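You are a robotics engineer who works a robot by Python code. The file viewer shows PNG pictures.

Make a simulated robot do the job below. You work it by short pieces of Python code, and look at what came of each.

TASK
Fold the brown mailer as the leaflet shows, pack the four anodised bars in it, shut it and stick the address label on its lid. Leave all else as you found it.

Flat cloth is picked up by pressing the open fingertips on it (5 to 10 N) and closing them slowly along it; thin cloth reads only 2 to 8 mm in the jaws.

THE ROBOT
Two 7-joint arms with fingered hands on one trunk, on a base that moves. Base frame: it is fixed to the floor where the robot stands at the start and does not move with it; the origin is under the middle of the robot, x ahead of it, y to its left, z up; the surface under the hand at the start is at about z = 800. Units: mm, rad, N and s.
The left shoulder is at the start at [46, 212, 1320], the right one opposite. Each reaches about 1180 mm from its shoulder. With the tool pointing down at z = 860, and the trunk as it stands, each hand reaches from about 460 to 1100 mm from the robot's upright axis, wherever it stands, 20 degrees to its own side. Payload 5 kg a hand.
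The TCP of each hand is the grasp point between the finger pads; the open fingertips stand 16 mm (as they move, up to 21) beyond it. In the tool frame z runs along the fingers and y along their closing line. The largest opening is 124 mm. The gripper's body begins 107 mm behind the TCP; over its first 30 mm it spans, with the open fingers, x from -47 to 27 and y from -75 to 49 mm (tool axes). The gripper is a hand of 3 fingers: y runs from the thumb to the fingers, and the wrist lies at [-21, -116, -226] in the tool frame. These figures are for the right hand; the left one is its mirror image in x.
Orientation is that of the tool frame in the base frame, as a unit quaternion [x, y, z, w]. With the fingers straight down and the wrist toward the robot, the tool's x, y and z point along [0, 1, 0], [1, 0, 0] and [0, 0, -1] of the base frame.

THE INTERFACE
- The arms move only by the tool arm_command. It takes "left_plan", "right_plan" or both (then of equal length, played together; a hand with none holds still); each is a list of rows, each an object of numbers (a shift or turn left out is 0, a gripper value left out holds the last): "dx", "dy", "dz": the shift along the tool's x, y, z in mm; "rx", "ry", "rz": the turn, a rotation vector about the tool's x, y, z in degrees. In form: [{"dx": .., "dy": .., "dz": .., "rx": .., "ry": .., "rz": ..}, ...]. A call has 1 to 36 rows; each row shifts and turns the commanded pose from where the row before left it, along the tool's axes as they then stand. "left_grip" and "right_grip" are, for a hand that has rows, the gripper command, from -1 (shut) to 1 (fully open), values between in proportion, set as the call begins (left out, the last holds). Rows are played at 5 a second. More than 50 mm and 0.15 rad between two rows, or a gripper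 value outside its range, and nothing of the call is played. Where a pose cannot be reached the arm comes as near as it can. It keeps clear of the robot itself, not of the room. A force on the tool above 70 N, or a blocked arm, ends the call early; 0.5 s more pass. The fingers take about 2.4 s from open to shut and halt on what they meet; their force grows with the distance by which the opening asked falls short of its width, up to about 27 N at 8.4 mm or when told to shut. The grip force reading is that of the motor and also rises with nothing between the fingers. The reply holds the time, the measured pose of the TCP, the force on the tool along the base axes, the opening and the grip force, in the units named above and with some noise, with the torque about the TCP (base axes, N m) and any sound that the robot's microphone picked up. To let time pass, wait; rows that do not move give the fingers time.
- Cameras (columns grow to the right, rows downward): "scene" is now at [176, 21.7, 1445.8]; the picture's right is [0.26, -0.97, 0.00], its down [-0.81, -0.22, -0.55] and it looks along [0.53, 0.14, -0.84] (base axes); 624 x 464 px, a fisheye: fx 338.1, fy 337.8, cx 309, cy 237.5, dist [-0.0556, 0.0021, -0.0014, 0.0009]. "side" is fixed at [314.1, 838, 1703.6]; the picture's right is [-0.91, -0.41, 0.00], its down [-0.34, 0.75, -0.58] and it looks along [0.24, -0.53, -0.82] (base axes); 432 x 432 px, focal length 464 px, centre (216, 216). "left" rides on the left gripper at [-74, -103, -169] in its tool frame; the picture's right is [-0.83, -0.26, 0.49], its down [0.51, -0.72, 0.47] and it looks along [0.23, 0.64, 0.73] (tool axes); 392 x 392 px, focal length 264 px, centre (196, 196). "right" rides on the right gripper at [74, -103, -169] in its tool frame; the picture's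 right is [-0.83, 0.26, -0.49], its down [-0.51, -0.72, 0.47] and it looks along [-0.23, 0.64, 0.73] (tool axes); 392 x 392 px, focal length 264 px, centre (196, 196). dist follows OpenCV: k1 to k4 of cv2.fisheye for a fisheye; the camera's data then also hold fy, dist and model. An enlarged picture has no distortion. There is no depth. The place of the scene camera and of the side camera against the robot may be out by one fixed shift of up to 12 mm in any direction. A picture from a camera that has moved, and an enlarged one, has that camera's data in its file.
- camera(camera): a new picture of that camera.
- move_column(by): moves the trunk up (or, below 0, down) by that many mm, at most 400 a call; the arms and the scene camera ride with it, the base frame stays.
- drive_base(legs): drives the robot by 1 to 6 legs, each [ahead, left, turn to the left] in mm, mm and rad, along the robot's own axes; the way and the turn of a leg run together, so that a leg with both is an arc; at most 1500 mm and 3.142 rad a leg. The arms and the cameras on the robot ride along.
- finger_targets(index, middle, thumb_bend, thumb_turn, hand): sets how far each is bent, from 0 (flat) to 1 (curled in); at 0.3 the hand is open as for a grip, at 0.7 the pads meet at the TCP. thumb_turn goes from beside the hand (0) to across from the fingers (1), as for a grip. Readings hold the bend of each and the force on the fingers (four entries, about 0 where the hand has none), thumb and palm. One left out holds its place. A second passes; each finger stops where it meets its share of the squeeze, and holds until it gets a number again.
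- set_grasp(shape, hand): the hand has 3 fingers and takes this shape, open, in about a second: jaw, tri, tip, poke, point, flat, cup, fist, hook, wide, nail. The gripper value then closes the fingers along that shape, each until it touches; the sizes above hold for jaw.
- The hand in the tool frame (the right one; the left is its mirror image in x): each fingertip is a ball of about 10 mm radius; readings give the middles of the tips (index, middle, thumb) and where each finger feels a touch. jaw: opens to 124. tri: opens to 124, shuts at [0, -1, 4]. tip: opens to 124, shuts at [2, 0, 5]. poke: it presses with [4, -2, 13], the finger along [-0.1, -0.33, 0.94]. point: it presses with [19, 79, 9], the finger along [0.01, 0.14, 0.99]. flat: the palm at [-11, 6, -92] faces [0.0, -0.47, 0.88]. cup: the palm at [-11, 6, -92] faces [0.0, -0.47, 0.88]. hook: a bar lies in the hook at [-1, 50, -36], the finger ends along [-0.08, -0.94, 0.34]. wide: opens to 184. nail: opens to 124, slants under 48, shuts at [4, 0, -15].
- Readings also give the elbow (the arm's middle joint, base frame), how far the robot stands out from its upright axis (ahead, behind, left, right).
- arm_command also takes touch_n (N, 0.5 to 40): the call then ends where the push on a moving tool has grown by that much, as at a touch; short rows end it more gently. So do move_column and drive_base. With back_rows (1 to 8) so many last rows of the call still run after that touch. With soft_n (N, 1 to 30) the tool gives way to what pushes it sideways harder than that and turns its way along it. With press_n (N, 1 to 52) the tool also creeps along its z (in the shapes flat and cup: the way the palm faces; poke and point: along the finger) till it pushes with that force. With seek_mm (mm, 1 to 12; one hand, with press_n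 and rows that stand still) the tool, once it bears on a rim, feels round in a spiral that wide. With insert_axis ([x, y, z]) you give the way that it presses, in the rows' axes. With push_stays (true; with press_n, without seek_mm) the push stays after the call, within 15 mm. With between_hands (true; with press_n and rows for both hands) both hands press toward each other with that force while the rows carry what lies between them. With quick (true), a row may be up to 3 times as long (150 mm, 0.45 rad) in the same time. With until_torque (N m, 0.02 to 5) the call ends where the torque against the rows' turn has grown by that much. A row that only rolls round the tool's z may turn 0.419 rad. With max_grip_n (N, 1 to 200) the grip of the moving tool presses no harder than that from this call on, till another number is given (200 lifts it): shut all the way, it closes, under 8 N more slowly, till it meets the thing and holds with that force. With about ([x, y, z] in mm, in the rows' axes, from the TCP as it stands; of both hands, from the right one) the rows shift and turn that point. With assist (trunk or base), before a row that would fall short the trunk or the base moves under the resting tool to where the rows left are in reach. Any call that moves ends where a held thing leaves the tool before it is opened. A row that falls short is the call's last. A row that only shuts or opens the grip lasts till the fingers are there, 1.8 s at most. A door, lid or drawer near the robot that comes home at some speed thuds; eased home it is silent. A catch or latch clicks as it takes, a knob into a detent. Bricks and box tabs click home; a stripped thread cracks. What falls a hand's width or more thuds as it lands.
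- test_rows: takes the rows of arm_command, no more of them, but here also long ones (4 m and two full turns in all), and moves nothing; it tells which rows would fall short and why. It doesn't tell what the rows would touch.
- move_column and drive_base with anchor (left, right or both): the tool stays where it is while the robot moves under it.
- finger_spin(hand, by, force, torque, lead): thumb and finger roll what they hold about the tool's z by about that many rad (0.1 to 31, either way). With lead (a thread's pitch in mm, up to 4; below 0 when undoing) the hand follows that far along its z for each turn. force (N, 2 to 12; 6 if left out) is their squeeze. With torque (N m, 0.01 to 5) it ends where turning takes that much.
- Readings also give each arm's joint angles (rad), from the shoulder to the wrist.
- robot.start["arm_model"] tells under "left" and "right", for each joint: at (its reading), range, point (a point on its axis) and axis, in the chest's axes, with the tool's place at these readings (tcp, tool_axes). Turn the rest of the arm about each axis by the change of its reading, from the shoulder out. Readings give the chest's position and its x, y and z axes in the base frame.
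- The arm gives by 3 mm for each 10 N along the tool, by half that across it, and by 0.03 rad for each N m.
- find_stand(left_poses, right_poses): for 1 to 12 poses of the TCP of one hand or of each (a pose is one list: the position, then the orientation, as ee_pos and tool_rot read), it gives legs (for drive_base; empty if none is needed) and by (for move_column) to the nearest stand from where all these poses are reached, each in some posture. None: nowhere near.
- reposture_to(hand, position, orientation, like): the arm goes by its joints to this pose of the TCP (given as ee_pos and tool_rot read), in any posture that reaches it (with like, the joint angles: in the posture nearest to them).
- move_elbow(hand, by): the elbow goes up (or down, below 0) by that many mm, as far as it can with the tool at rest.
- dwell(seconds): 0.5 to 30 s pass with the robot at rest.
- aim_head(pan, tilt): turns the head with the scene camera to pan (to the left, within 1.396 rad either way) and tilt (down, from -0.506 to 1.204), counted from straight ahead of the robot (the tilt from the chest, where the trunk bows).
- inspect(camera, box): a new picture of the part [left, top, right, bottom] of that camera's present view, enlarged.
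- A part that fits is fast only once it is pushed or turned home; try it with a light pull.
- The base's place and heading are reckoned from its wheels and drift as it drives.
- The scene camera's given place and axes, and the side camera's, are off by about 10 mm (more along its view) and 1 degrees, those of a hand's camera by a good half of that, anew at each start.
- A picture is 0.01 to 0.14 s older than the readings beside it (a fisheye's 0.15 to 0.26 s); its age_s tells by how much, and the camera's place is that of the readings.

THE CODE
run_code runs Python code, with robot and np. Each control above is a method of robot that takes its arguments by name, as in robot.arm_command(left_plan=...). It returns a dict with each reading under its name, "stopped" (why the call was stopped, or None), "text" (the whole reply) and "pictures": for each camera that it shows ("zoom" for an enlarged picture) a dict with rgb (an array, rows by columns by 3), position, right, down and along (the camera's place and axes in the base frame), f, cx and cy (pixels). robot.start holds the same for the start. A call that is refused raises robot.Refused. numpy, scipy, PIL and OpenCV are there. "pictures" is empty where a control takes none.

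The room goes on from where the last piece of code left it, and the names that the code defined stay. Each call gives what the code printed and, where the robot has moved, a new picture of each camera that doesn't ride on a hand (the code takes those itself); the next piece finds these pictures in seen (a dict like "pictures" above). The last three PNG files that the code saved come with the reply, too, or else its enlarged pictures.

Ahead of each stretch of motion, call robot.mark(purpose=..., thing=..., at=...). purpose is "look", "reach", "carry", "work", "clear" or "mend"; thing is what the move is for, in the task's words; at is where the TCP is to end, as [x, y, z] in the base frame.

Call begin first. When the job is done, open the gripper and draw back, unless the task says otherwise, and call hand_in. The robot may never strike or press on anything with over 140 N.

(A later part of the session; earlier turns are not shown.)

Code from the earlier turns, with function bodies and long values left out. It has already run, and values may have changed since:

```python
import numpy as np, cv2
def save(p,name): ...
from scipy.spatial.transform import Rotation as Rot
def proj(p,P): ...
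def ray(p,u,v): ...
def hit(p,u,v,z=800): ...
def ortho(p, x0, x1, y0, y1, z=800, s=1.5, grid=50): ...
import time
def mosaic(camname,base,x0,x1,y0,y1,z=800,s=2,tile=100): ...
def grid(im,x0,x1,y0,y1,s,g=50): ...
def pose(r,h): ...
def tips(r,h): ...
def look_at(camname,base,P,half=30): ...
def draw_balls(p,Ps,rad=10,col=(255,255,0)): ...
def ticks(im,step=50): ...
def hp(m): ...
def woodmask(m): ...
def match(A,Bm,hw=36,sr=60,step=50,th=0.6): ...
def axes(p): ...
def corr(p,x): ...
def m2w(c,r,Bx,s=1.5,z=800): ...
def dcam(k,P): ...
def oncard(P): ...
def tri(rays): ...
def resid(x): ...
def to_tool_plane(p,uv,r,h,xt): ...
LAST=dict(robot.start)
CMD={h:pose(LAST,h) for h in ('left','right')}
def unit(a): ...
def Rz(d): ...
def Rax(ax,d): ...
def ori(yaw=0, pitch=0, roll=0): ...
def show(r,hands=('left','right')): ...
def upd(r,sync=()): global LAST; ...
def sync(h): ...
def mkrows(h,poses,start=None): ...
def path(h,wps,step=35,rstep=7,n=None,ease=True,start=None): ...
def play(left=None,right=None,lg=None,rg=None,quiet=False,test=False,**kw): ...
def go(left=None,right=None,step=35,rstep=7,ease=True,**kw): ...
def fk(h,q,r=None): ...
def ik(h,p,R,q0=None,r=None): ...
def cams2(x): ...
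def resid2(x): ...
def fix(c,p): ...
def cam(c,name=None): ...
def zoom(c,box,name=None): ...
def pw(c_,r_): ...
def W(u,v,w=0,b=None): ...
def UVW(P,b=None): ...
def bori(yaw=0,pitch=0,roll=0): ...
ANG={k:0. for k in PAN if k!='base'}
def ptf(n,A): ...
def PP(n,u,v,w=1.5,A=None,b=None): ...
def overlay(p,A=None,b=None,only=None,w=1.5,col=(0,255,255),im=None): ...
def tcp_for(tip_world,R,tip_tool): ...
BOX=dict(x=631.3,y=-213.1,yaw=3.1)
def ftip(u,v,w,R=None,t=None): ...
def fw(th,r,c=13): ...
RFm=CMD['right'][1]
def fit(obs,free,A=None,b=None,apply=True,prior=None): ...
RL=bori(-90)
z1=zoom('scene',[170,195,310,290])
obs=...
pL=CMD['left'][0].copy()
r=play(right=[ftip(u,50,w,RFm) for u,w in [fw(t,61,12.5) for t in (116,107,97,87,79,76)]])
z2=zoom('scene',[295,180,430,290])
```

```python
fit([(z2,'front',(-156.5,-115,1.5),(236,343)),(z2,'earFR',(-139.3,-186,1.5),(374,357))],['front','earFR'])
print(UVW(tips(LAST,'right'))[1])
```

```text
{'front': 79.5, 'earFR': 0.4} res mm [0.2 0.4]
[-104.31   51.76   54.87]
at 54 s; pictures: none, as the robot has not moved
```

```python
robot.mark(purpose='work',thing='front wall of the mailer',at=ftip(-43,50,53)[0].tolist())
pts=[fw(t,60,12.5 if t<122 else 11.3) for t in (82,92,103,114,123,130,134,135,135)]
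r=play(right=[ftip(u,50,w,RFm) for u,w in pts])
print(r['left_contact_force'],r.get('right_touch'),UVW(tips(r,'right'))[1])
z2=zoom('scene',[295,180,430,290]);save(ticks(z2['rgb']),'a.png');z2a=z2
robot.mark(purpose='clear',thing='front wall of the mailer',at=ftip(-105,50,62)[0].tolist())
r=play(right=[ftip(u,50,w,RFm) for u,w in [fw(t,61,12.5) for t in (129,118,106,95,86,82)]])
z2=zoom('scene',[295,180,430,290]);save(ticks(z2['rgb']),'b.png')
```

```text
t=55.9 stopped: None
  right [ 527.2 -196.4  809.3] F [-2.9, 0.1, 0.9] gap 0.1 ff [0.0, 3.4, 0.1, 0.0, 0.0, 0.1] tips [[622.7, -133.3, 856.2], [647.9, -154.8, 855.1], [558.7, -124.6, 877.0]]
[-0.8, 2.2, 17.5] [None, [-21.1, 142.2, -23.9], None] [-43.48  53.35  55.09]
t=58.3 stopped: None
  right [ 475.  -198.   816.8] F [-0.4, -0.7, 0.1] gap 0.1 ff [0.0, 0.0, 0.0, 0.0, 0.0, 0.0] tips [[571.6, -135.7, 862.5], [595.6, -158.0, 858.6], [507.9, -126.3, 884.0]]
at 58 s; pictures: scene, side, a.png, b.png
```

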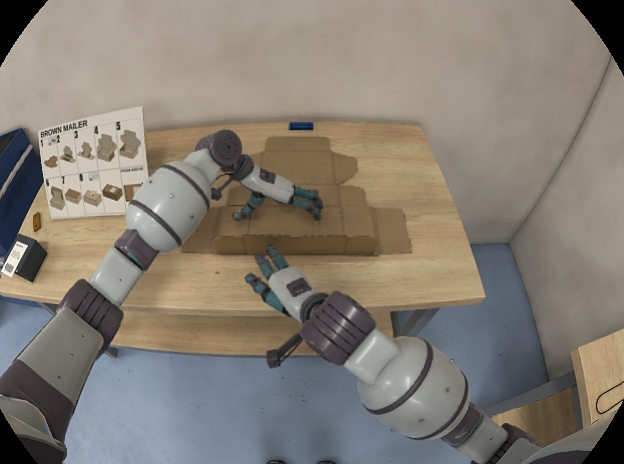

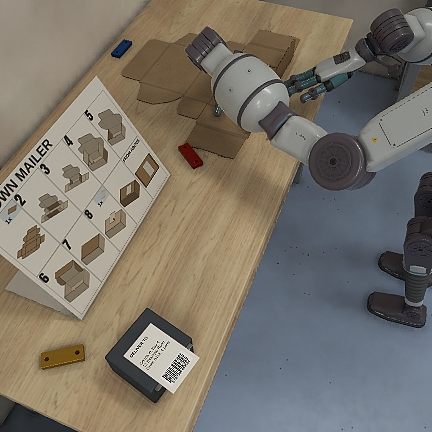

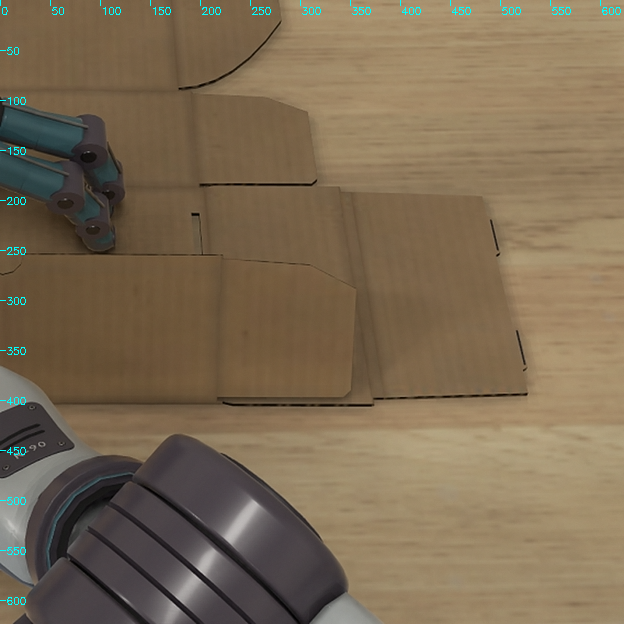

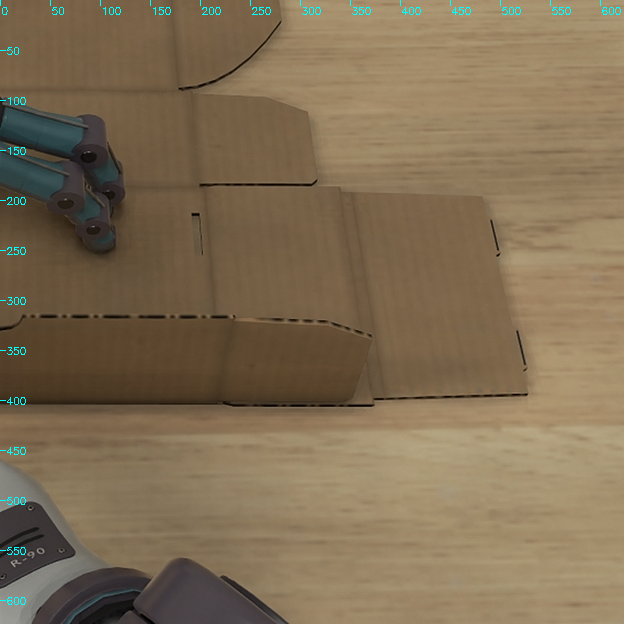

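```python
ANG['earFR']=0
fit([(z2a,'front',(-156.5,-115,0),(222,255)),(z2a,'earFR',(-139.3,-186,0),(356,289))],['front'])
fit([(z2,'front',(-156.5,-115,1.5),(234,317)),(z2,'earFR',(-139.3,-186,1.5),(372,337))],['front'])
```

```text
{'front': 135.7} res mm [1.8 1.2]
{'front': 90.5} res mm [0.2 0.7]
at 58 s; pictures: none, as the robot has not moved
```

```python
B1=dict(BOX);B1['x']-=110
RS=bori(-90,-15)
RL=bori(-90)
Lw=[(W(30,42,0),RL),(W(-40,22,0),RL),(W(-53,20,0),RL),(W(-163,20,0),RL)]
Rw=[(W(-230,-60,120),bori(15,0)),(W(-120,-190,160),bori(-20,-5)),(W(245,-215,110,B1)+[-60,0,20],bori(-70,-12)),(W(245,-200,75,B1),RS)]
go(Lw,Rw,test=True)
q=LAST['right_joint angles']
for p,R in path('right',Rw)[::3]+[(W(245,-165,10,B1),bori(-90,-25)),(W(230,-110,110,B1),bori(-90,-90)),(W(100,-95,110,B1),Rax([0,1,0],-45)@bori(-90,-80)),(W(-25,-95,85,B1),Rax([0,1,0],-70)@bori(-90,-75))]:
    q,e,pts=ik('right',p,R,q);print(p,q,round(e,1),'elbow',pts[3].round(),'wrist',pts[6].round())
```

```text
every row is in reach
left fingertips at the last pose, as now bent (base frame): [[522.0, -293.0, 809.0], [545.0, -294.0, 808.0], [526.0, -89.0, 813.0]]
right fingertips at the last pose, as now bent (base frame): [[849.0, -525.0, 870.0], [818.0, -536.0, 861.0], [883.0, -483.0, 909.0]]
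[ 469.61 -205.7   833.6 ] [ 0.41  0.44 -0.76  2.31  0.03 -1.35  0.52] 0.0 elbow [ 106. -618.  879.] wrist [ 383. -268. 1003.]
[ 462.76 -260.72  913.23] [ 0.49  0.43 -0.64  2.45  0.15 -1.7   0.55] 0.0 elbow [ 147. -617.  886.] wrist [ 387. -306. 1093.]
[ 500.72 -342.51  947.25] [ 0.54  0.42 -0.46  2.44  0.18 -1.9   0.67] 0.0 elbow [ 170. -619.  893.] wrist [ 425. -364. 1132.]
[ 580.41 -400.41  959.96] [ 0.73  0.51 -0.48  2.26  0.25 -1.99  0.97] 0.0 elbow [ 242. -658.  942.] wrist [ 511. -397. 1148.]
[ 658.94 -412.75  953.77] [ 1.01  0.62 -0.74  2.01  0.44 -1.99  1.44] 0.0 elbow [ 321. -695. 1025.] wrist [ 601. -394. 1145.]
[ 739.37 -419.08  938.63] [ 1.2   0.56 -0.88  1.71  0.54 -1.99  1.74] 0.0 elbow [ 380. -669. 1067.] wrist [ 697. -389. 1132.]
[ 805.09 -413.7   903.89] [ 1.24  0.41 -0.84  1.39  0.5  -1.99  1.95] 0.0 elbow [ 415. -605. 1066.] wrist [ 778. -380. 1100.]
[ 828.96 -369.73  810.  ] [ 1.18  0.3  -0.76  1.16  0.54 -1.79  2.04] 0.0 elbow [ 411. -556. 1034.] wrist [ 808. -372. 1009.]
[ 813.31 -314.92  910.  ] [ 0.98  0.24 -0.15  1.14  1.22 -1.67  1.75] 0.0 elbow [ 355. -546.  971.] wrist [ 794. -497.  993.]
[ 683.14 -301.47  910.  ] [ 0.47  0.26 -0.07  1.86  0.98 -1.2   1.4 ] 0.0 elbow [ 144. -559.  866.] wrist [ 590. -466.  976.]
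[ 558.15 -302.96  885.  ] [ 0.06  0.24 -0.04  2.08  1.06 -0.74  0.93] 0.0 elbow [ -43. -549.  861.] wrist [ 432. -457.  910.]
at 58 s; pictures: scene, side
```

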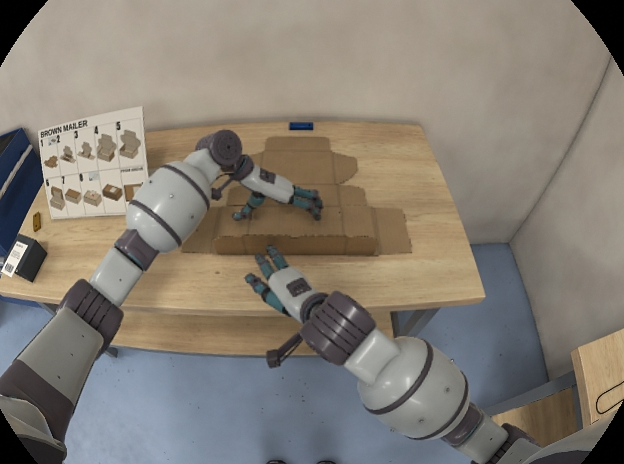

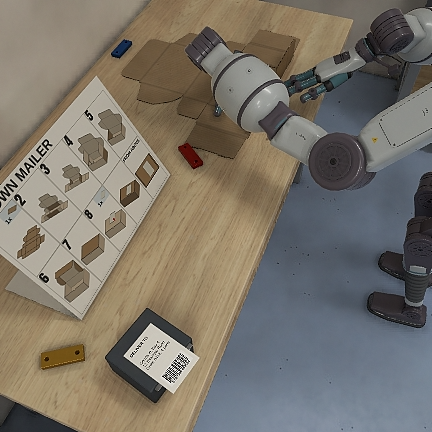

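```python
import re,ast
def cmdpose(h):
    def T(**row):
        t=robot.test_rows(**{h+'_plan':[row]})['text']
        l=[x for x in t.split('\n') if x.startswith(h+' fingertips at the last pose')][0]
        return np.array(ast.literal_eval(l[l.index('[['):]))
    t0=T(dx=0.)
    R=np.array([(T(**{k:1000.})-t0).mean(0)/1000 for k in ('dx','dy','dz')]).T
    U,_,Vt=np.linalg.svd(R);R=U@Vt
    # turn by 180 degrees about each axis: the mean of the four tip sets is the TCP
    p=(t0+T(rx=180.)+T(ry=180.)+T(rz=180.)).mean(0)/4
    return p,R
t0=time.time()
for h in ('left','right'):
    p,R=cmdpose(h);print(h,p,CMD[h][0],np.degrees(Rot.from_matrix(R@CMD[h][1].T).as_rotvec()),pose(LAST,h)[0],np.degrees(Rot.from_matrix(R@pose(LAST,h)[1].T).as_rotvec()))
print(time.time()-t0)
```

```text
left [ 729.5  -160.17  783.5 ] [ 730.5 -159.3  793.6] [0.71 0.52 0.34] [ 730.7 -161.2  793. ] [0.7  0.64 0.23]
right [ 473.08 -197.33  816.42] [ 472.81 -197.84  817.8 ] [-0.09  0.38  0.17] [ 475.  -198.   816.8] [0.05 0.16 0.01]
6.8362531661987305
at 58 s; pictures: scene, side
```

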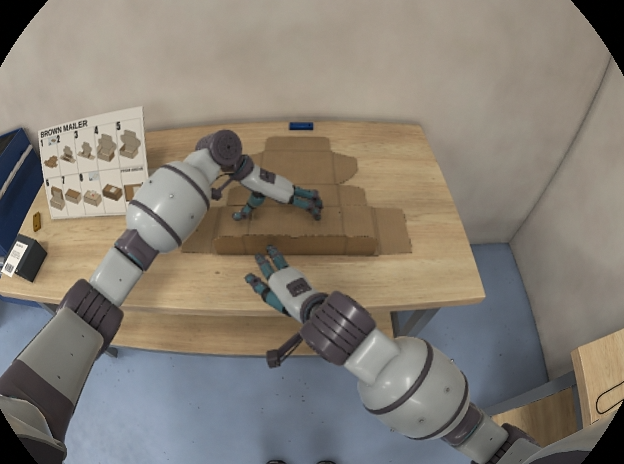

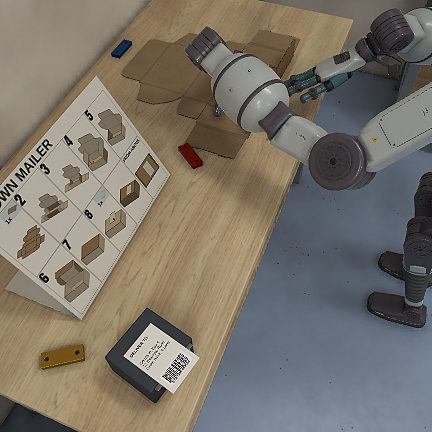

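```python
def sync(h): CMD[h]=cmdpose(h)
sync('left');sync('right')
Rp=path('right',Rw,step=38,rstep=7.5);print(len(Rp))
La=path('left',[(W(36,46,1),RL),(W(-35,24,1),RL),(W(-48,20,1),RL)],n=9)
Lb=path('left',[(W(-164,20,1),RL)],n=max(len(Rp)-9,12),start=La[-1])
robot.mark(purpose='carry',thing='brown mailer',at=W(-164,20,1).tolist())
r=play(La+Lb,Rp)
r=upd(robot.set_grasp(shape='nail',hand='right'));show(r);print(r['right_fingertips'],r['right_bend'])
S=cam('scene');z=zoom('scene',[170,140,440,340]);save(ticks(z['rgb']),'a.png')
```

```text
19
t=63.7 stopped: None
  left [ 526.6 -190.9  801.4] F [1.0, -0.4, -0.2] gap 183.9 ff [0.2, 0.0, 0.0, 0.1, 0.0, 0.1] tips [[519.0, -292.0, 820.1], [542.8, -292.0, 819.9], [524.9, -87.8, 821.7]]
  right [ 830.  -404.4  875.7] F [0.4, 0.0, 0.5] gap 0.1 ff [0.0, 0.0, 0.0, 0.1, 0.0, 0.0] tips [[846.7, -526.9, 873.7], [816.4, -537.0, 865.5], [882.0, -485.3, 914.2]]
t=64.6 stopped: None
  left [ 526.6 -190.8  801.4] F [0.6, 0.1, 0.2] gap 183.9 ff [0.3, 0.0, 0.0, 0.1, 0.0, 0.1] tips [[519.0, -291.9, 820.1], [542.8, -291.9, 819.9], [524.9, -87.7, 821.7]]
  right [ 830.1 -404.1  875.3] F [-0.6, -0.3, -0.2] gap 113.4 ff [0.0, 0.1, 0.0, 0.0, 0.1, 0.0] tips [[831.6, -471.4, 854.3], [816.5, -414.0, 929.3], [840.7, -340.2, 886.8]]
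[[0.7, 70.4, 3.1], [-13.9, -4.4, -54.7], [11.4, -64.6, 5.2]] [0.31, 0.92, 0.32, 0.9]
at 66 s; pictures: scene, side, a.png
```

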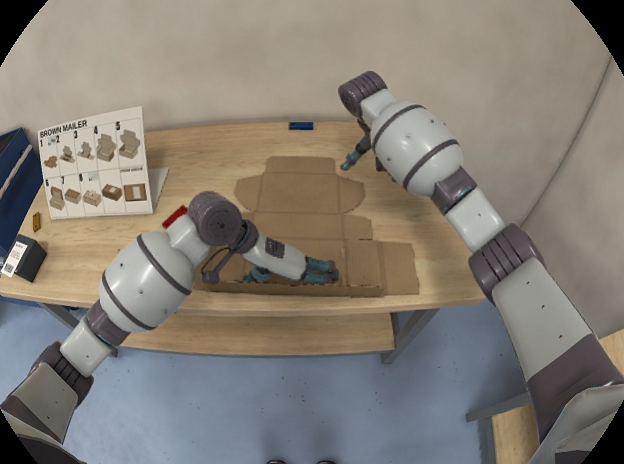

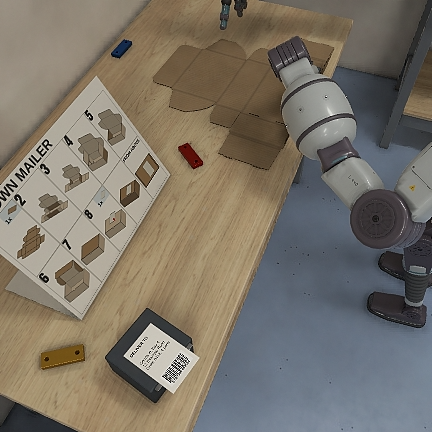

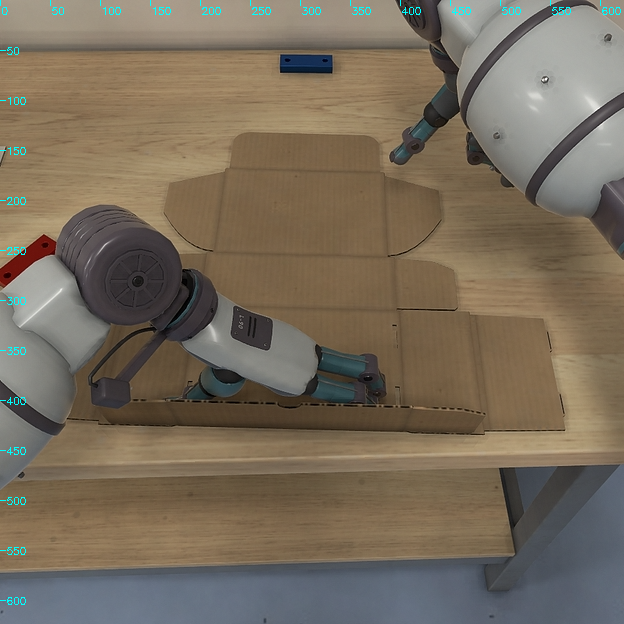

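```python
z2=zoom('scene',[310,200,430,310]);z3=zoom('scene',[230,145,380,235])
save(ticks(z2['rgb']),'a.png');save(ticks(z3['rgb']),'b.png')
D=cam('side');z4=zoom('side',[210,110,300,180]);save(ticks(z4['rgb']),'c.png')
```

```text
at 70 s; pictures: a.png, b.png, c.png
```

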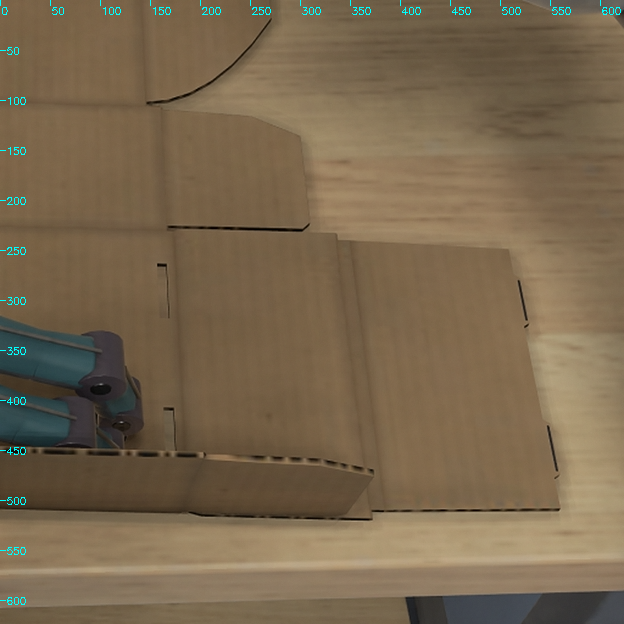

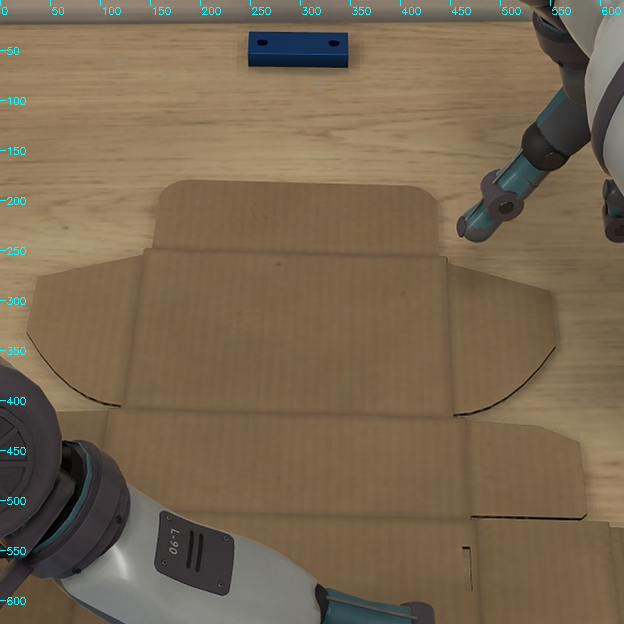

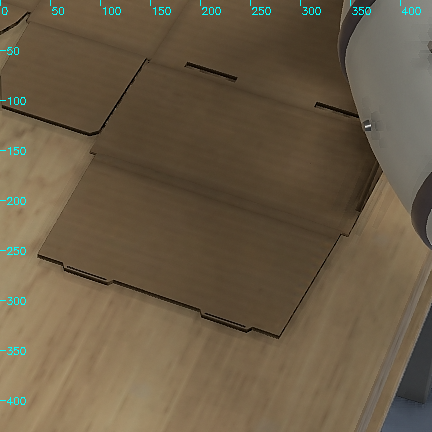

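```python
obs=[(z2,'outR',(77.4,-199,3),(337,234)),(z2,'outR',(-77.4,-199,3),(372,518)),(z2,'inR',(-70.4,-283.5,3),(559,508)),(z2,'inR',(70.4,-283.5,3),(509,250)),
(z3,'lid',(306.3,107.4,3),(145,248)),(z3,'lid',(306.3,-107.4,3),(448,257)),(z3,'flapL',(274,178,3),(37,277)),(z3,'flapR',(274,-178,3),(550,292)),
(z4,'inL',(70.4,283.5,3),(38,254)),(z4,'inL',(-70.4,283.5,3),(279,335)),
(z2,'front',(-156.5,-115,1.5),(205,455)),(z2,'earFR',(-139.3,-186,1.5),(374,471))]
BOX['x']=585
fit(obs,['x','y','yaw','front']);print(UVW(tips(LAST,'left')))
```

```text
{'x': 588.3, 'y': -210.0, 'yaw': -1.0, 'front': 81.7} res mm [0.2 0.2 0.6 0.1 0.7 1.  1.2 0.8 0.4 0.7 0.5 0.8]
[[-67.85 -83.17  20.12]
 [-44.05 -82.71  19.87]
 [-65.57 121.11  21.7 ]]
at 70 s; pictures: none, as the robot has not moved
```

```python
du=Rz(BOX['yaw'])@np.array([1.,0,0]);dv=Rz(BOX['yaw'])@np.array([0,1.,0])
RLh=Rax(dv,-8)@bori(-90);RS=bori(-90,-22)
robot.mark(purpose='reach',thing='lid of the mailer',at=W(247,-178,30).tolist())
n=10
r=play(path('left',[(W(-38,40,4),RL),(W(-27,86,4),RLh),(W(-26,88,-4),RLh)],n=n),path('right',[(W(247,-178,30),RS)],n=n),rg=-0.55)
print(r['right_fingertips'],r['right_bend'],UVW(tips(r,'right')))
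r=play(left=[CMD['left']]*6,press_n=20,push_stays=True)
print(r['right_fingertips'],r['right_bend'],UVW(tips(r,'right')),UVW(tips(r,'left')))
pr=cam('right');D=cam('side');S=cam('scene');P=tips(r,'right')[0]
g1=look_at('right',pr,P,45);g2=look_at('side',D,P,36);g3=look_at('scene',S,P,52)
save(draw_balls(g1,tips(r,'right'),9.3),'a.png');save(draw_balls(g2,tips(r,'right'),9.3),'b.png');save(draw_balls(g3,tips(r,'right'),9.3),'c.png')
```

```text
t=72.9 stopped: None
  left [ 563.6 -120.9  795.1] F [-0.3, 0.2, -0.2] gap 183.9 ff [0.0, 0.1, 0.0, 0.0, 0.1, 0.0] tips [[550.6, -221.7, 812.7], [574.2, -222.3, 815.8], [562.0, -17.7, 814.9]]
  right [ 831.6 -392.9  831. ] F [0.2, 0.4, -0.1] gap 29.2 ff [0.0, 0.1, 0.0, 0.0, 0.0, 0.0] tips [[835.3, -421.4, 836.0], [818.6, -409.9, 885.2], [834.7, -376.1, 856.3]]
[[4.2, 24.5, -15.3], [-12.8, -4.4, -56.7], [2.8, -25.1, -17.1]] [0.71, 0.93, 0.5, 1.0] [[ 250.82 -206.96   36.  ]
 [ 233.85 -195.72   85.23]
 [ 249.35 -161.66   56.26]]
t=74.4 stopped: None
  left [ 565.2 -120.7  792.4] F [-3.2, 2.4, 18.6] gap 183.8 ff [3.0, 6.7, 0.1, 0.0, 8.7, 0.0] tips [[552.5, -222.5, 810.9], [577.0, -222.3, 814.5], [563.1, -16.9, 811.3]]
[[4.2, 24.5, -15.3], [-12.8, -4.4, -56.7], [2.8, -25.1, -17.1]] [0.71, 0.93, 0.5, 1.0] [[ 251.44 -207.95   35.9 ]
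 [ 234.47 -196.71   85.13]
 [ 249.97 -162.65   56.16]] [[-35.59 -13.12  10.88]
 [-11.07 -12.51  14.54]
 [-28.61 192.61  11.26]]
at 74 s; pictures: scene, side, a.png, b.png, c.png
```

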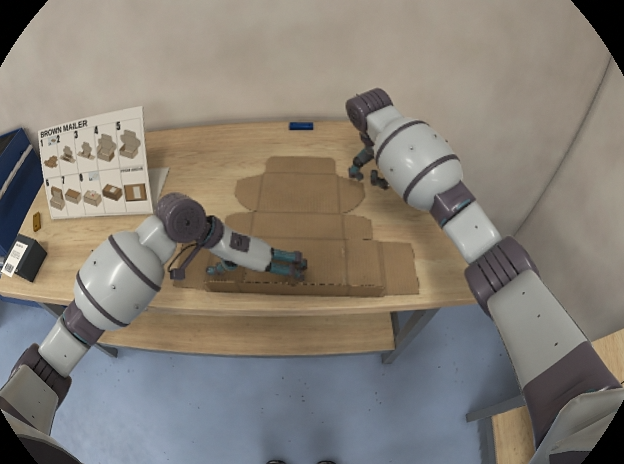

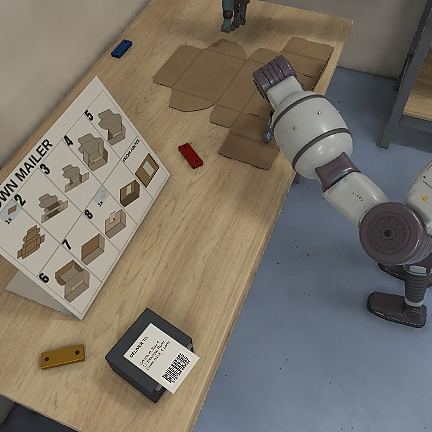

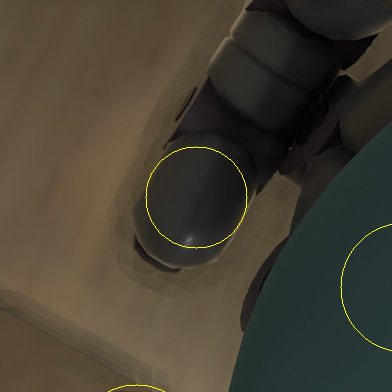

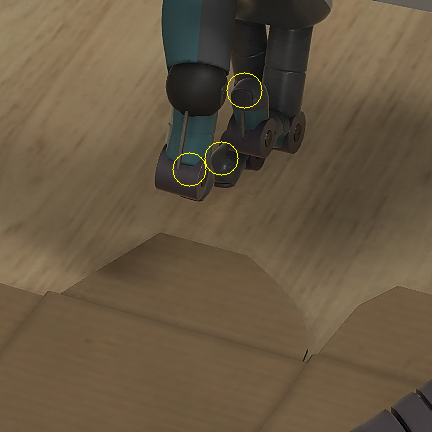

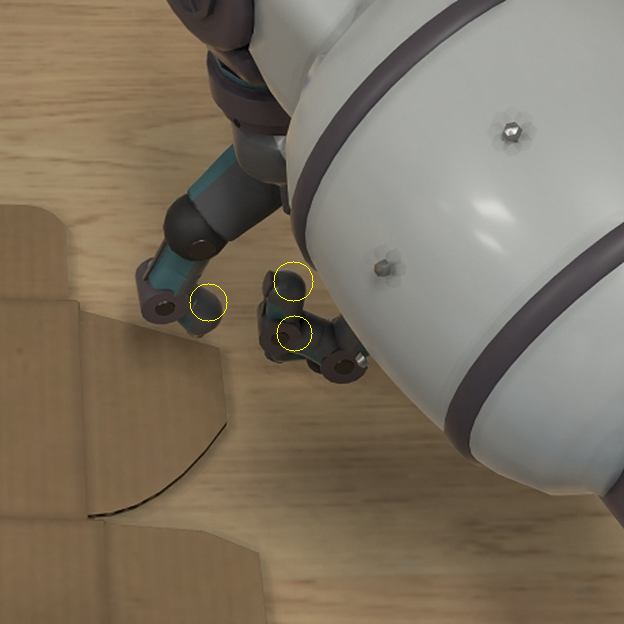

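```python
for n,p,uv,xt in [('thIP',g3,(165,308),-10),('thtip',g3,(205,313),3),('thMCP',g3,(200,247),-12),('mtip',g3,(288,287),-13),('mDIP',g3,(283,338),-24),('mPIP',g3,(343,367),-26),
 ('iDIP',g1,(187,103),16),('itip',g1,(189,214),4),('inail',g1,(155,262),4)]:
    print(n,to_tool_plane(p,uv,LAST,'right',xt))
g4=look_at('right',pr,P+[0,-10,10],80);save(ticks(g4['rgb']),'a.png')
```

```text
thIP [-10.   -48.87 -15.83]
thtip [  3.   -22.98 -10.41]
thMCP [-12.   -53.77 -56.74]
mtip [-13.    -4.95 -52.98]
mDIP [-24.     3.7  -32.92]
mPIP [-26.    38.64 -29.88]
iDIP [ 16.    32.   -26.97]
itip [  4.    21.66 -13.71]
inail [ 4.   15.06 -4.98]
at 74 s; pictures: a.png
```

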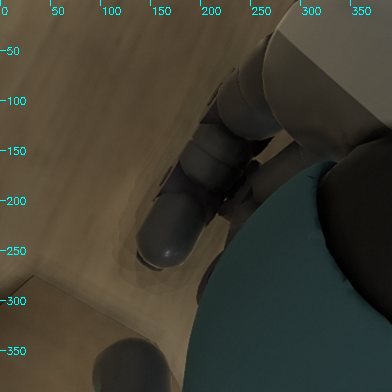

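```python
IT=np.array([4.2,24.5,-15.3]);RS=bori(-90,-8)
robot.mark(purpose='reach',thing='lid of the mailer',at=ftip(248,-196,11,RS,IT)[0].tolist())
r=go(right=[ftip(248,-197,19,RS,IT)],step=10,rstep=4)
r=play(right=[ftip(248,-197,w,RS,IT) for w in np.arange(17,5,-1.5)],touch_n=2)
print(r.get('right_touch'),r['right_fingertips'],UVW(tips(r,'right')),CMD['right'][0])
pr=cam('right');D=cam('side');S=cam('scene');P=tips(r,'right')[0]
g1=look_at('right',pr,P,45);g2=look_at('side',D,P,36);g3=look_at('scene',S,P,52)
save(g1,'a.png');save(g2,'b.png');save(g3,'c.png')
```

```text
t=76.8 stopped: None
  right [ 829.4 -384.3  807.2] F [-0.1, -0.2, 0.1] gap 29.2 ff [0.0, 0.0, 0.0, 0.0, 0.0, 0.0] tips [[833.3, -410.7, 818.9], [816.5, -387.7, 863.9], [832.4, -361.9, 827.6]]
t=78.9 stopped: stopped in row 8 (right hand): the force on the tool changed by as much as was asked; the commanded pose now lies on the row's line, as far along as the tool got
  right [ 828.1 -385.4  798.9] F [0.0, -0.8, 1.1] gap 28.3 ff [1.2, 0.0, 0.1, 0.1, 0.0, 0.0] tips [[832.4, -410.5, 809.5], [815.2, -388.8, 855.6], [831.1, -363.0, 819.3]]
[[8.9, 29.5, -5.6], None, None] [[4.6, 23.3, -14.0], [-12.8, -4.4, -56.7], [2.8, -25.1, -17.1]] [[ 247.66 -196.09    9.52]
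 [ 230.08 -174.72   55.64]
 [ 245.57 -148.61   19.34]] [ 829.   -385.    798.08]
at 79 s; pictures: scene, side, a.png, b.png, c.png
```

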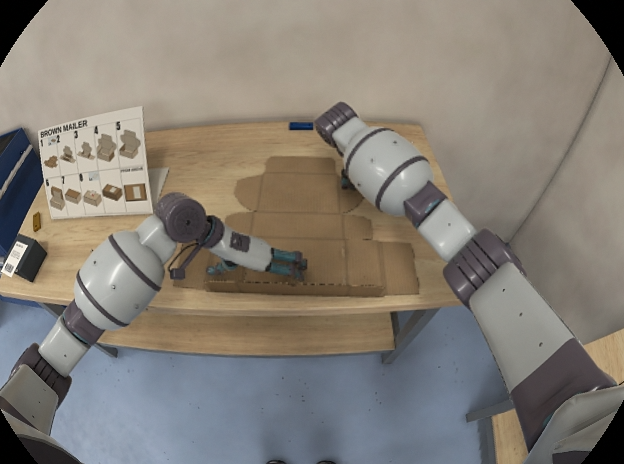

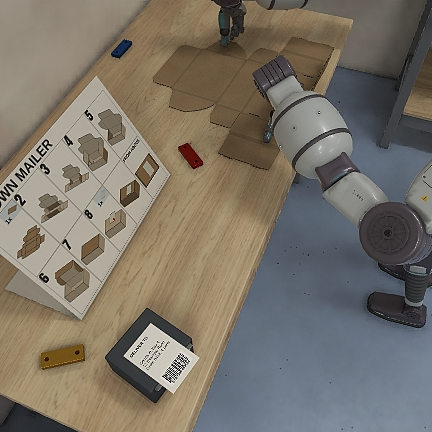

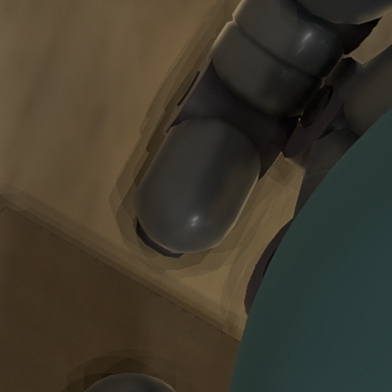

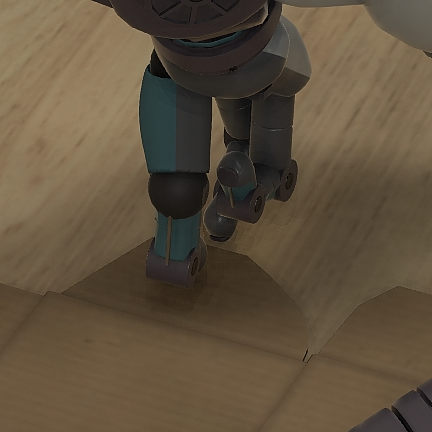

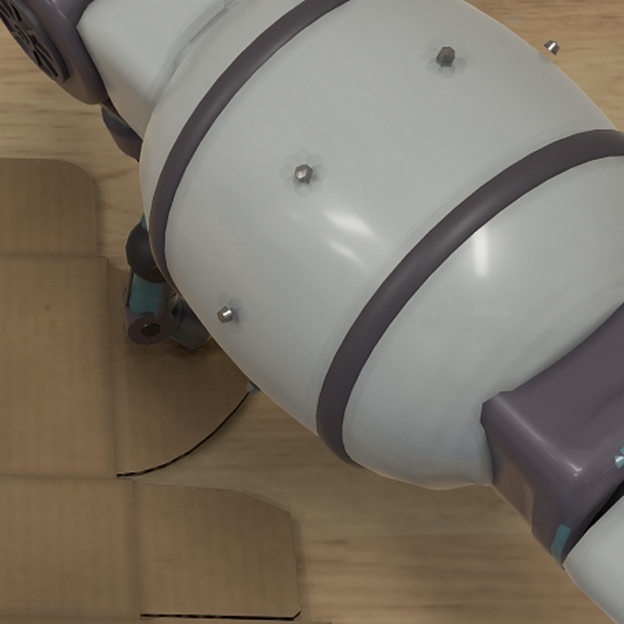

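```python
p0,Rc=CMD['right']
r=play(right=[(p0+[0,0,5]+6*dv,Rc),(p0+[0,0,9]+12*dv,Rc),(p0+[0,0,9]+14*dv,Rc),(p0+[0,0,9]+14*dv,Rc)],rg=-0.1)
print(r.get('right_touch'),r['right_fingertips'],r['right_bend'],UVW(tips(r,'right')))
```

```text
t=80.2 stopped: None
  right [ 830.1 -370.2  807.9] F [0.3, -0.7, 1.9] gap 55.3 ff [0.9, 0.0, 0.0, 0.0, 0.0, 0.0] tips [[830.8, -408.9, 811.6], [817.1, -373.6, 864.6], [831.2, -334.0, 823.1]]
[[6.7, 36.5, 3.0], None, None] [[1.2, 37.8, -9.1], [-12.8, -4.4, -56.7], [0.7, -38.0, -10.0]] [0.58, 0.93, 0.43, 1.0] [[ 246.06 -194.55   11.64]
 [ 231.69 -159.49   64.62]
 [ 245.1  -119.62   23.11]]
at 80 s; pictures: scene, side
```

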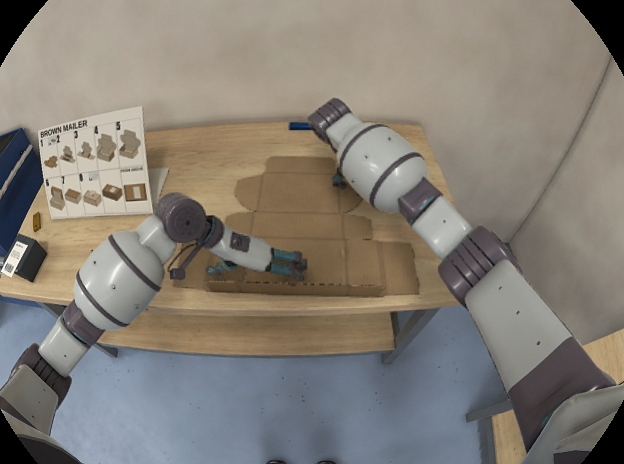

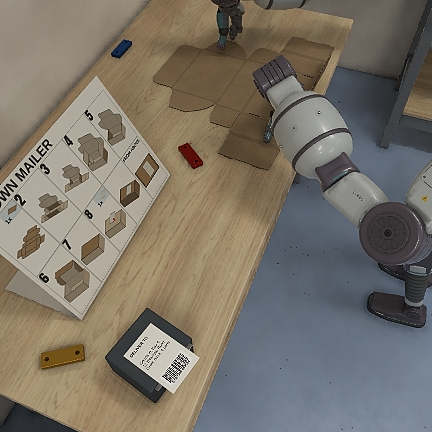

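```python
print(UVW(hit(g1,2,209,803)),UVW(hit(g1,240,341,803)),UVW(hit(g1,160,250,800.5)))
NE=np.array([1.2,36.5,3.0])
p0,Rc=CMD['right'];e0=UVW(p0+Rc@NE);print(e0)
RS=bori(-90,-23)
robot.mark(purpose='work',thing='lid of the mailer',at=ftip(e0[0],-174,e0[2],RS,NE)[0].tolist())
ps=[ftip(e0[0],v,e0[2],bori(-90,pt),NE) for v,pt in [(e0[1]+1,-11),(e0[1]+2.5,-16),(e0[1]+4,-20),(e0[1]+5,-23)]]
ps+=[ftip(e0[0],v,e0[2],RS,NE) for v in (-185,-183,-181,-179.5,-178,-176.5,-175,-174,-174,-174)]
r=play(right=ps,press_n=3,insert_axis=(RS.T@[0,0,-1.]).tolist())
print(r.get('right_touch'),r['right_fingertips'],UVW(tips(r,'right')),r['left_contact_force'])
pr=cam('right');D=cam('side');P=tips(r,'right')[0]
g1=look_at('right',pr,P,45);g2=look_at('side',D,P,36)
save(g1,'a.png');save(g2,'b.png')
```

```text
[ 278.47 -177.79    3.  ] [ 228.07 -178.75    3.  ] [ 247.91 -187.83    0.5 ]
[ 245.   -192.4    -0.94]
t=83.5 stopped: None
  right [ 830.6 -358.6  818. ] F [1.1, -7.0, 0.5] gap 56.3 ff [7.9, 0.0, 0.0, 0.0, 0.0, 0.1] tips [[832.0, -398.4, 810.5], [817.1, -376.2, 871.9], [833.3, -326.0, 842.0]]
[[-4.1, 37.2, 2.1], None, None] [[2.1, 39.6, -8.5], [-12.8, -4.4, -56.7], [2.2, -39.4, -9.5]] [[ 247.02 -184.06   10.55]
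 [ 231.78 -162.08   71.91]
 [ 247.05 -111.58   42.  ]] [-2.6, 2.6, 19.1]
at 83 s; pictures: scene, side, a.png, b.png
```

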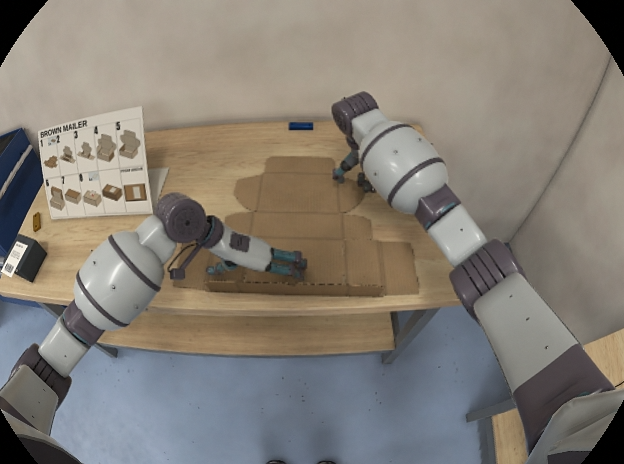

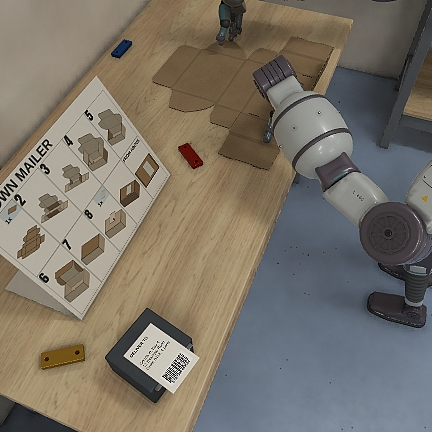

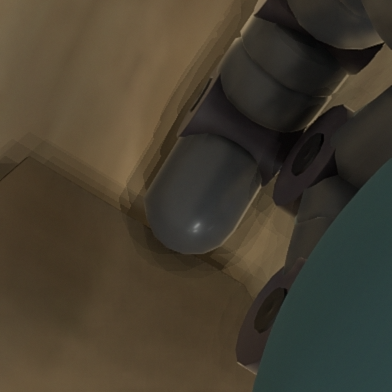

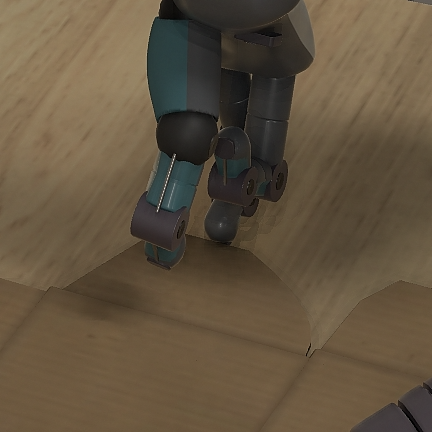

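```python
p0,Rc=CMD['right'];print(UVW(p0+Rc@NE),pose(LAST,'right')[0],p0)
def flaparc(ph,rel=0):
    t=np.radians(ph);return p0+dv*(70.6*(1-np.cos(t))-rel)+np.array([0,0,70.6*np.sin(t)])
robot.mark(purpose='work',thing='lid flap of the mailer',at=flaparc(33).tolist())
r=play(right=[(flaparc(ph,rel),Rc) for ph,rel in [(1.5,0),(4,0),(8,.3),(13,.5),(19,.8),(25,1),(30,1),(33,1),(33,1)]])
print(r.get('right_touch'),UVW(tips(r,'right')),r['left_contact_force'])
pr=cam('right');D=cam('side');P=tips(r,'right')[0]
g1=look_at('right',pr,P,45);g2=look_at('side',D,P,36)
save(g1,'a.png');save(ticks(g2['rgb']),'b.png')
```

```text
[ 245.01 -174.1     0.99] [ 830.6 -358.6  818. ] [ 829.5 -356.   818. ]
t=85.8 stopped: None
  right [ 828.6 -345.5  856.7] F [0.5, -0.7, 0.5] gap 55.4 ff [0.0, 0.1, 0.0, 0.0, 0.0, 0.0] tips [[829.9, -382.3, 849.7], [815.5, -363.5, 910.6], [831.3, -313.0, 880.9]]
None [[ 244.67 -167.99   49.72]
 [ 229.9  -149.37  110.58]
 [ 244.84  -98.66   80.88]] [-0.3, 3.3, 20.7]
at 86 s; pictures: scene, side, a.png, b.png
```

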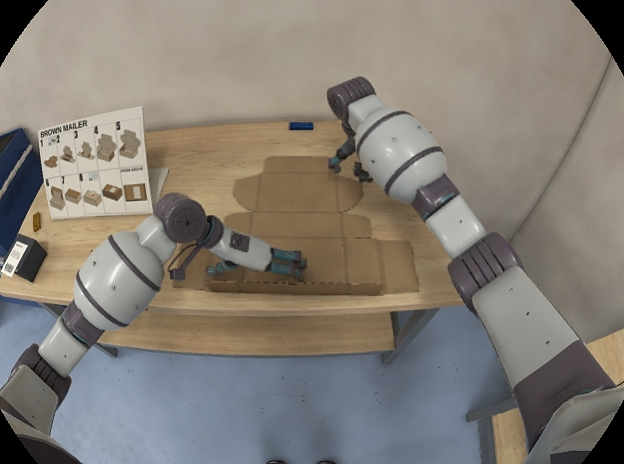

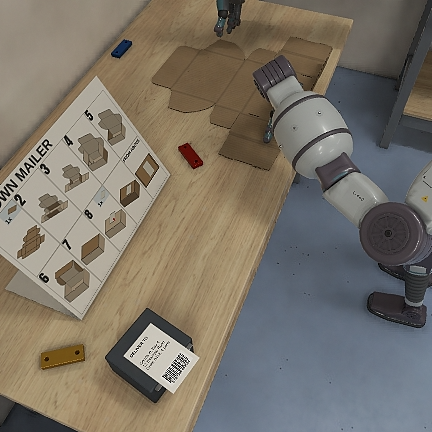

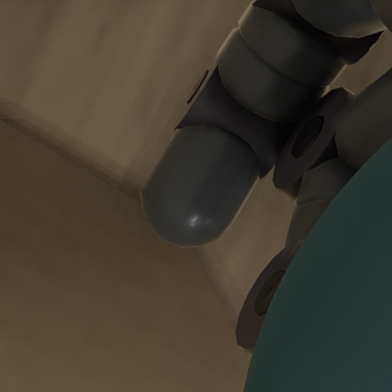

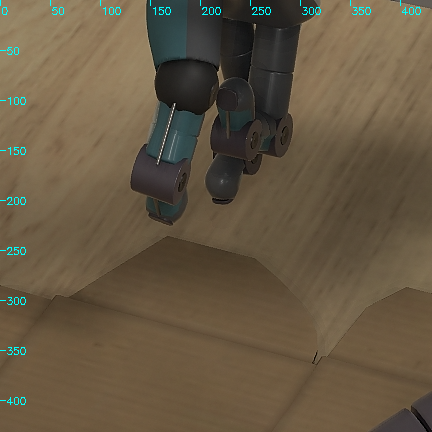

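```python
S=cam('scene')
z2=zoom('scene',[310,200,430,310]);z3=zoom('scene',[230,145,380,235])
save(ticks(overlay(z2,w=3)),'a.png');save(ticks(z3['rgb']),'b.png');save(overlay(g2,w=3),'c.png')
```

```text
at 86 s; pictures: a.png, b.png, c.png
```

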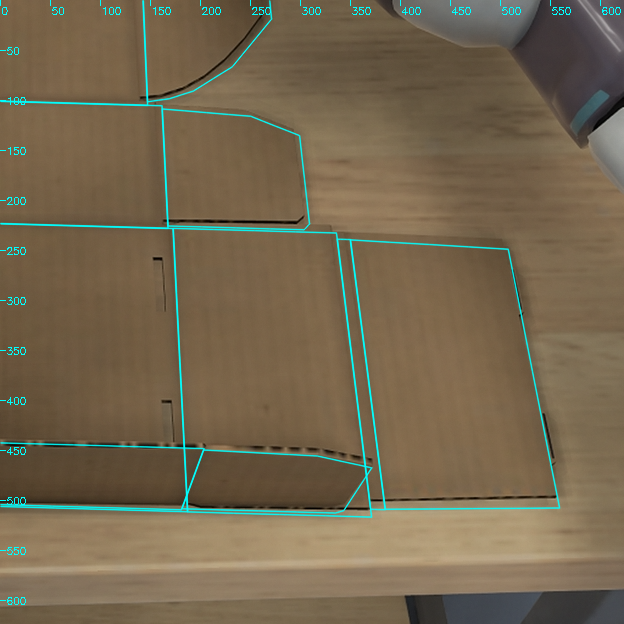

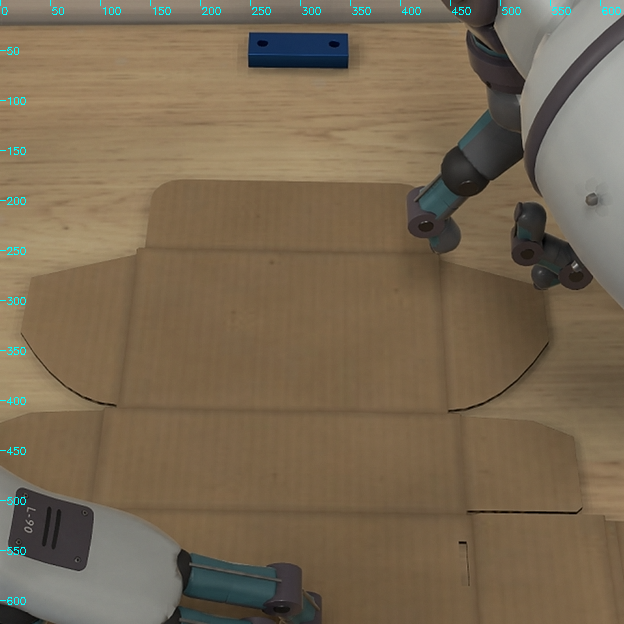

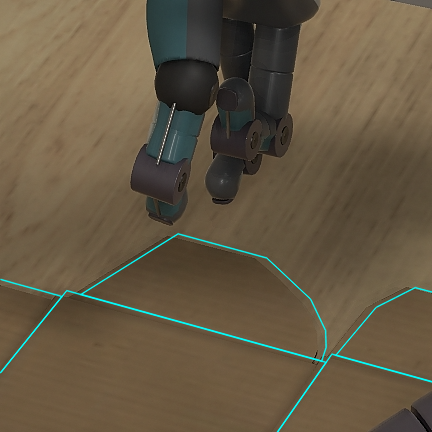

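```python
z5=zoom('scene',[315,160,385,230]);save(ticks(z5['rgb']),'a.png')
g5=zoom('side',[195,22,255,82]);save(ticks(cv2.resize(g5['rgb'],None,fx=2,fy=2,interpolation=cv2.INTER_CUBIC)),'b.png')
g6=look_at('right',pr,W(245,-170,0),80);save(ticks(cv2.convertScaleAbs(g6['rgb'],alpha=1.8)),'c.png')
```

```text
at 86 s; pictures: a.png, b.png, c.png
```

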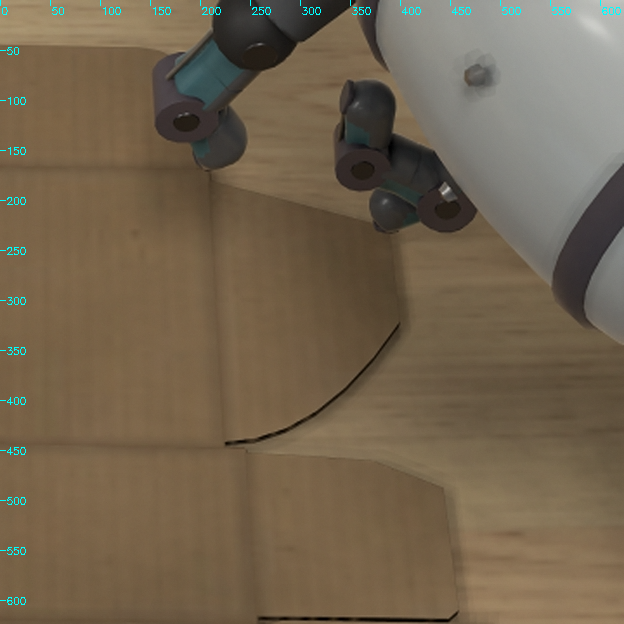

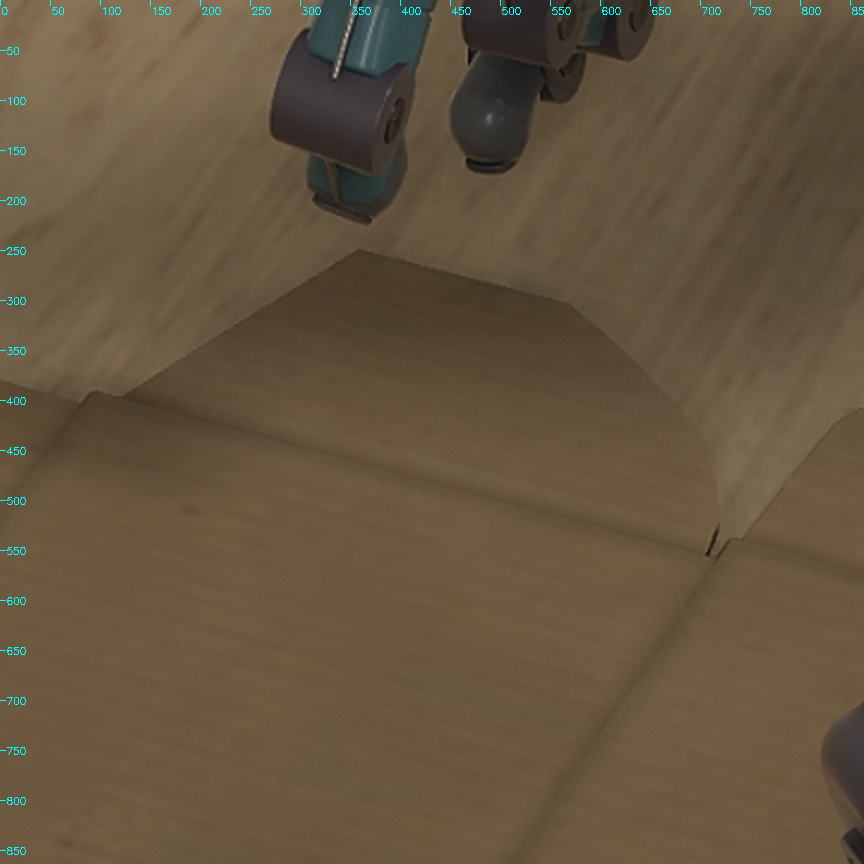

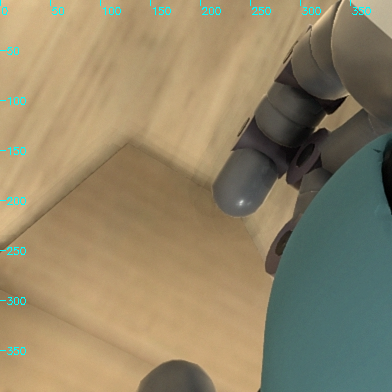

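```python
obs=[(z2,'outR',(77.4,-199,3),(332,226)),(z2,'inR',(-70.4,-283.5,3),(556,495)),
(z3,'lid',(306.3,107.4,3),(137,248)),(z3,'flapL',(274,178,3),(30,277)),(z5,'back',(157,-115,3),(246,448)),(z5,'earBR',(139.3,-186,3),(443,488)),(z5,'lid',(306.3,-107.4,3),(209,169)),
(z5,'flapR',(221.5,-177.7,3),(399,322))]
fit(obs,['x','y','yaw','flapR'])
obs=[(g5,'lid',(306.3,-107.4,3),(46,195)),(g5,'back',(157,-115,3),(365,269)),(g5,'flapR',(298,-107.4,3),(61,198)),(g5,'flapR',(274,-178,3),(179.5,124.5)),(g5,'flapR',(221.5,-177.7,3),(284,151))]
fit(obs,['x','y','flapR'],apply=False)
print(UVW(hit(g6,130,143,803)))
```

```text
{'x': 589.6, 'y': -208.9, 'yaw': -0.1, 'flapR': 0.5} res mm [0.6 0.5 0.4 0.6 0.1 0.5 0.3 0.1]
{'x': 590.5, 'y': -209.6, 'flapR': 0.6} res mm [0.3 0.4 0.6 0.9 0.3]
[ 276.37 -180.07    3.  ]
at 86 s; pictures: none, as the robot has not moved
```

```python
import os
fs=sorted([f for f in os.listdir('.') if f.endswith('.png')],key=lambda f:os.path.getmtime(f))
print(fs[-45:])
```

```text
['a.png', 'b.png', 'c.png']
at 86 s; pictures: none, as the robot has not moved
```

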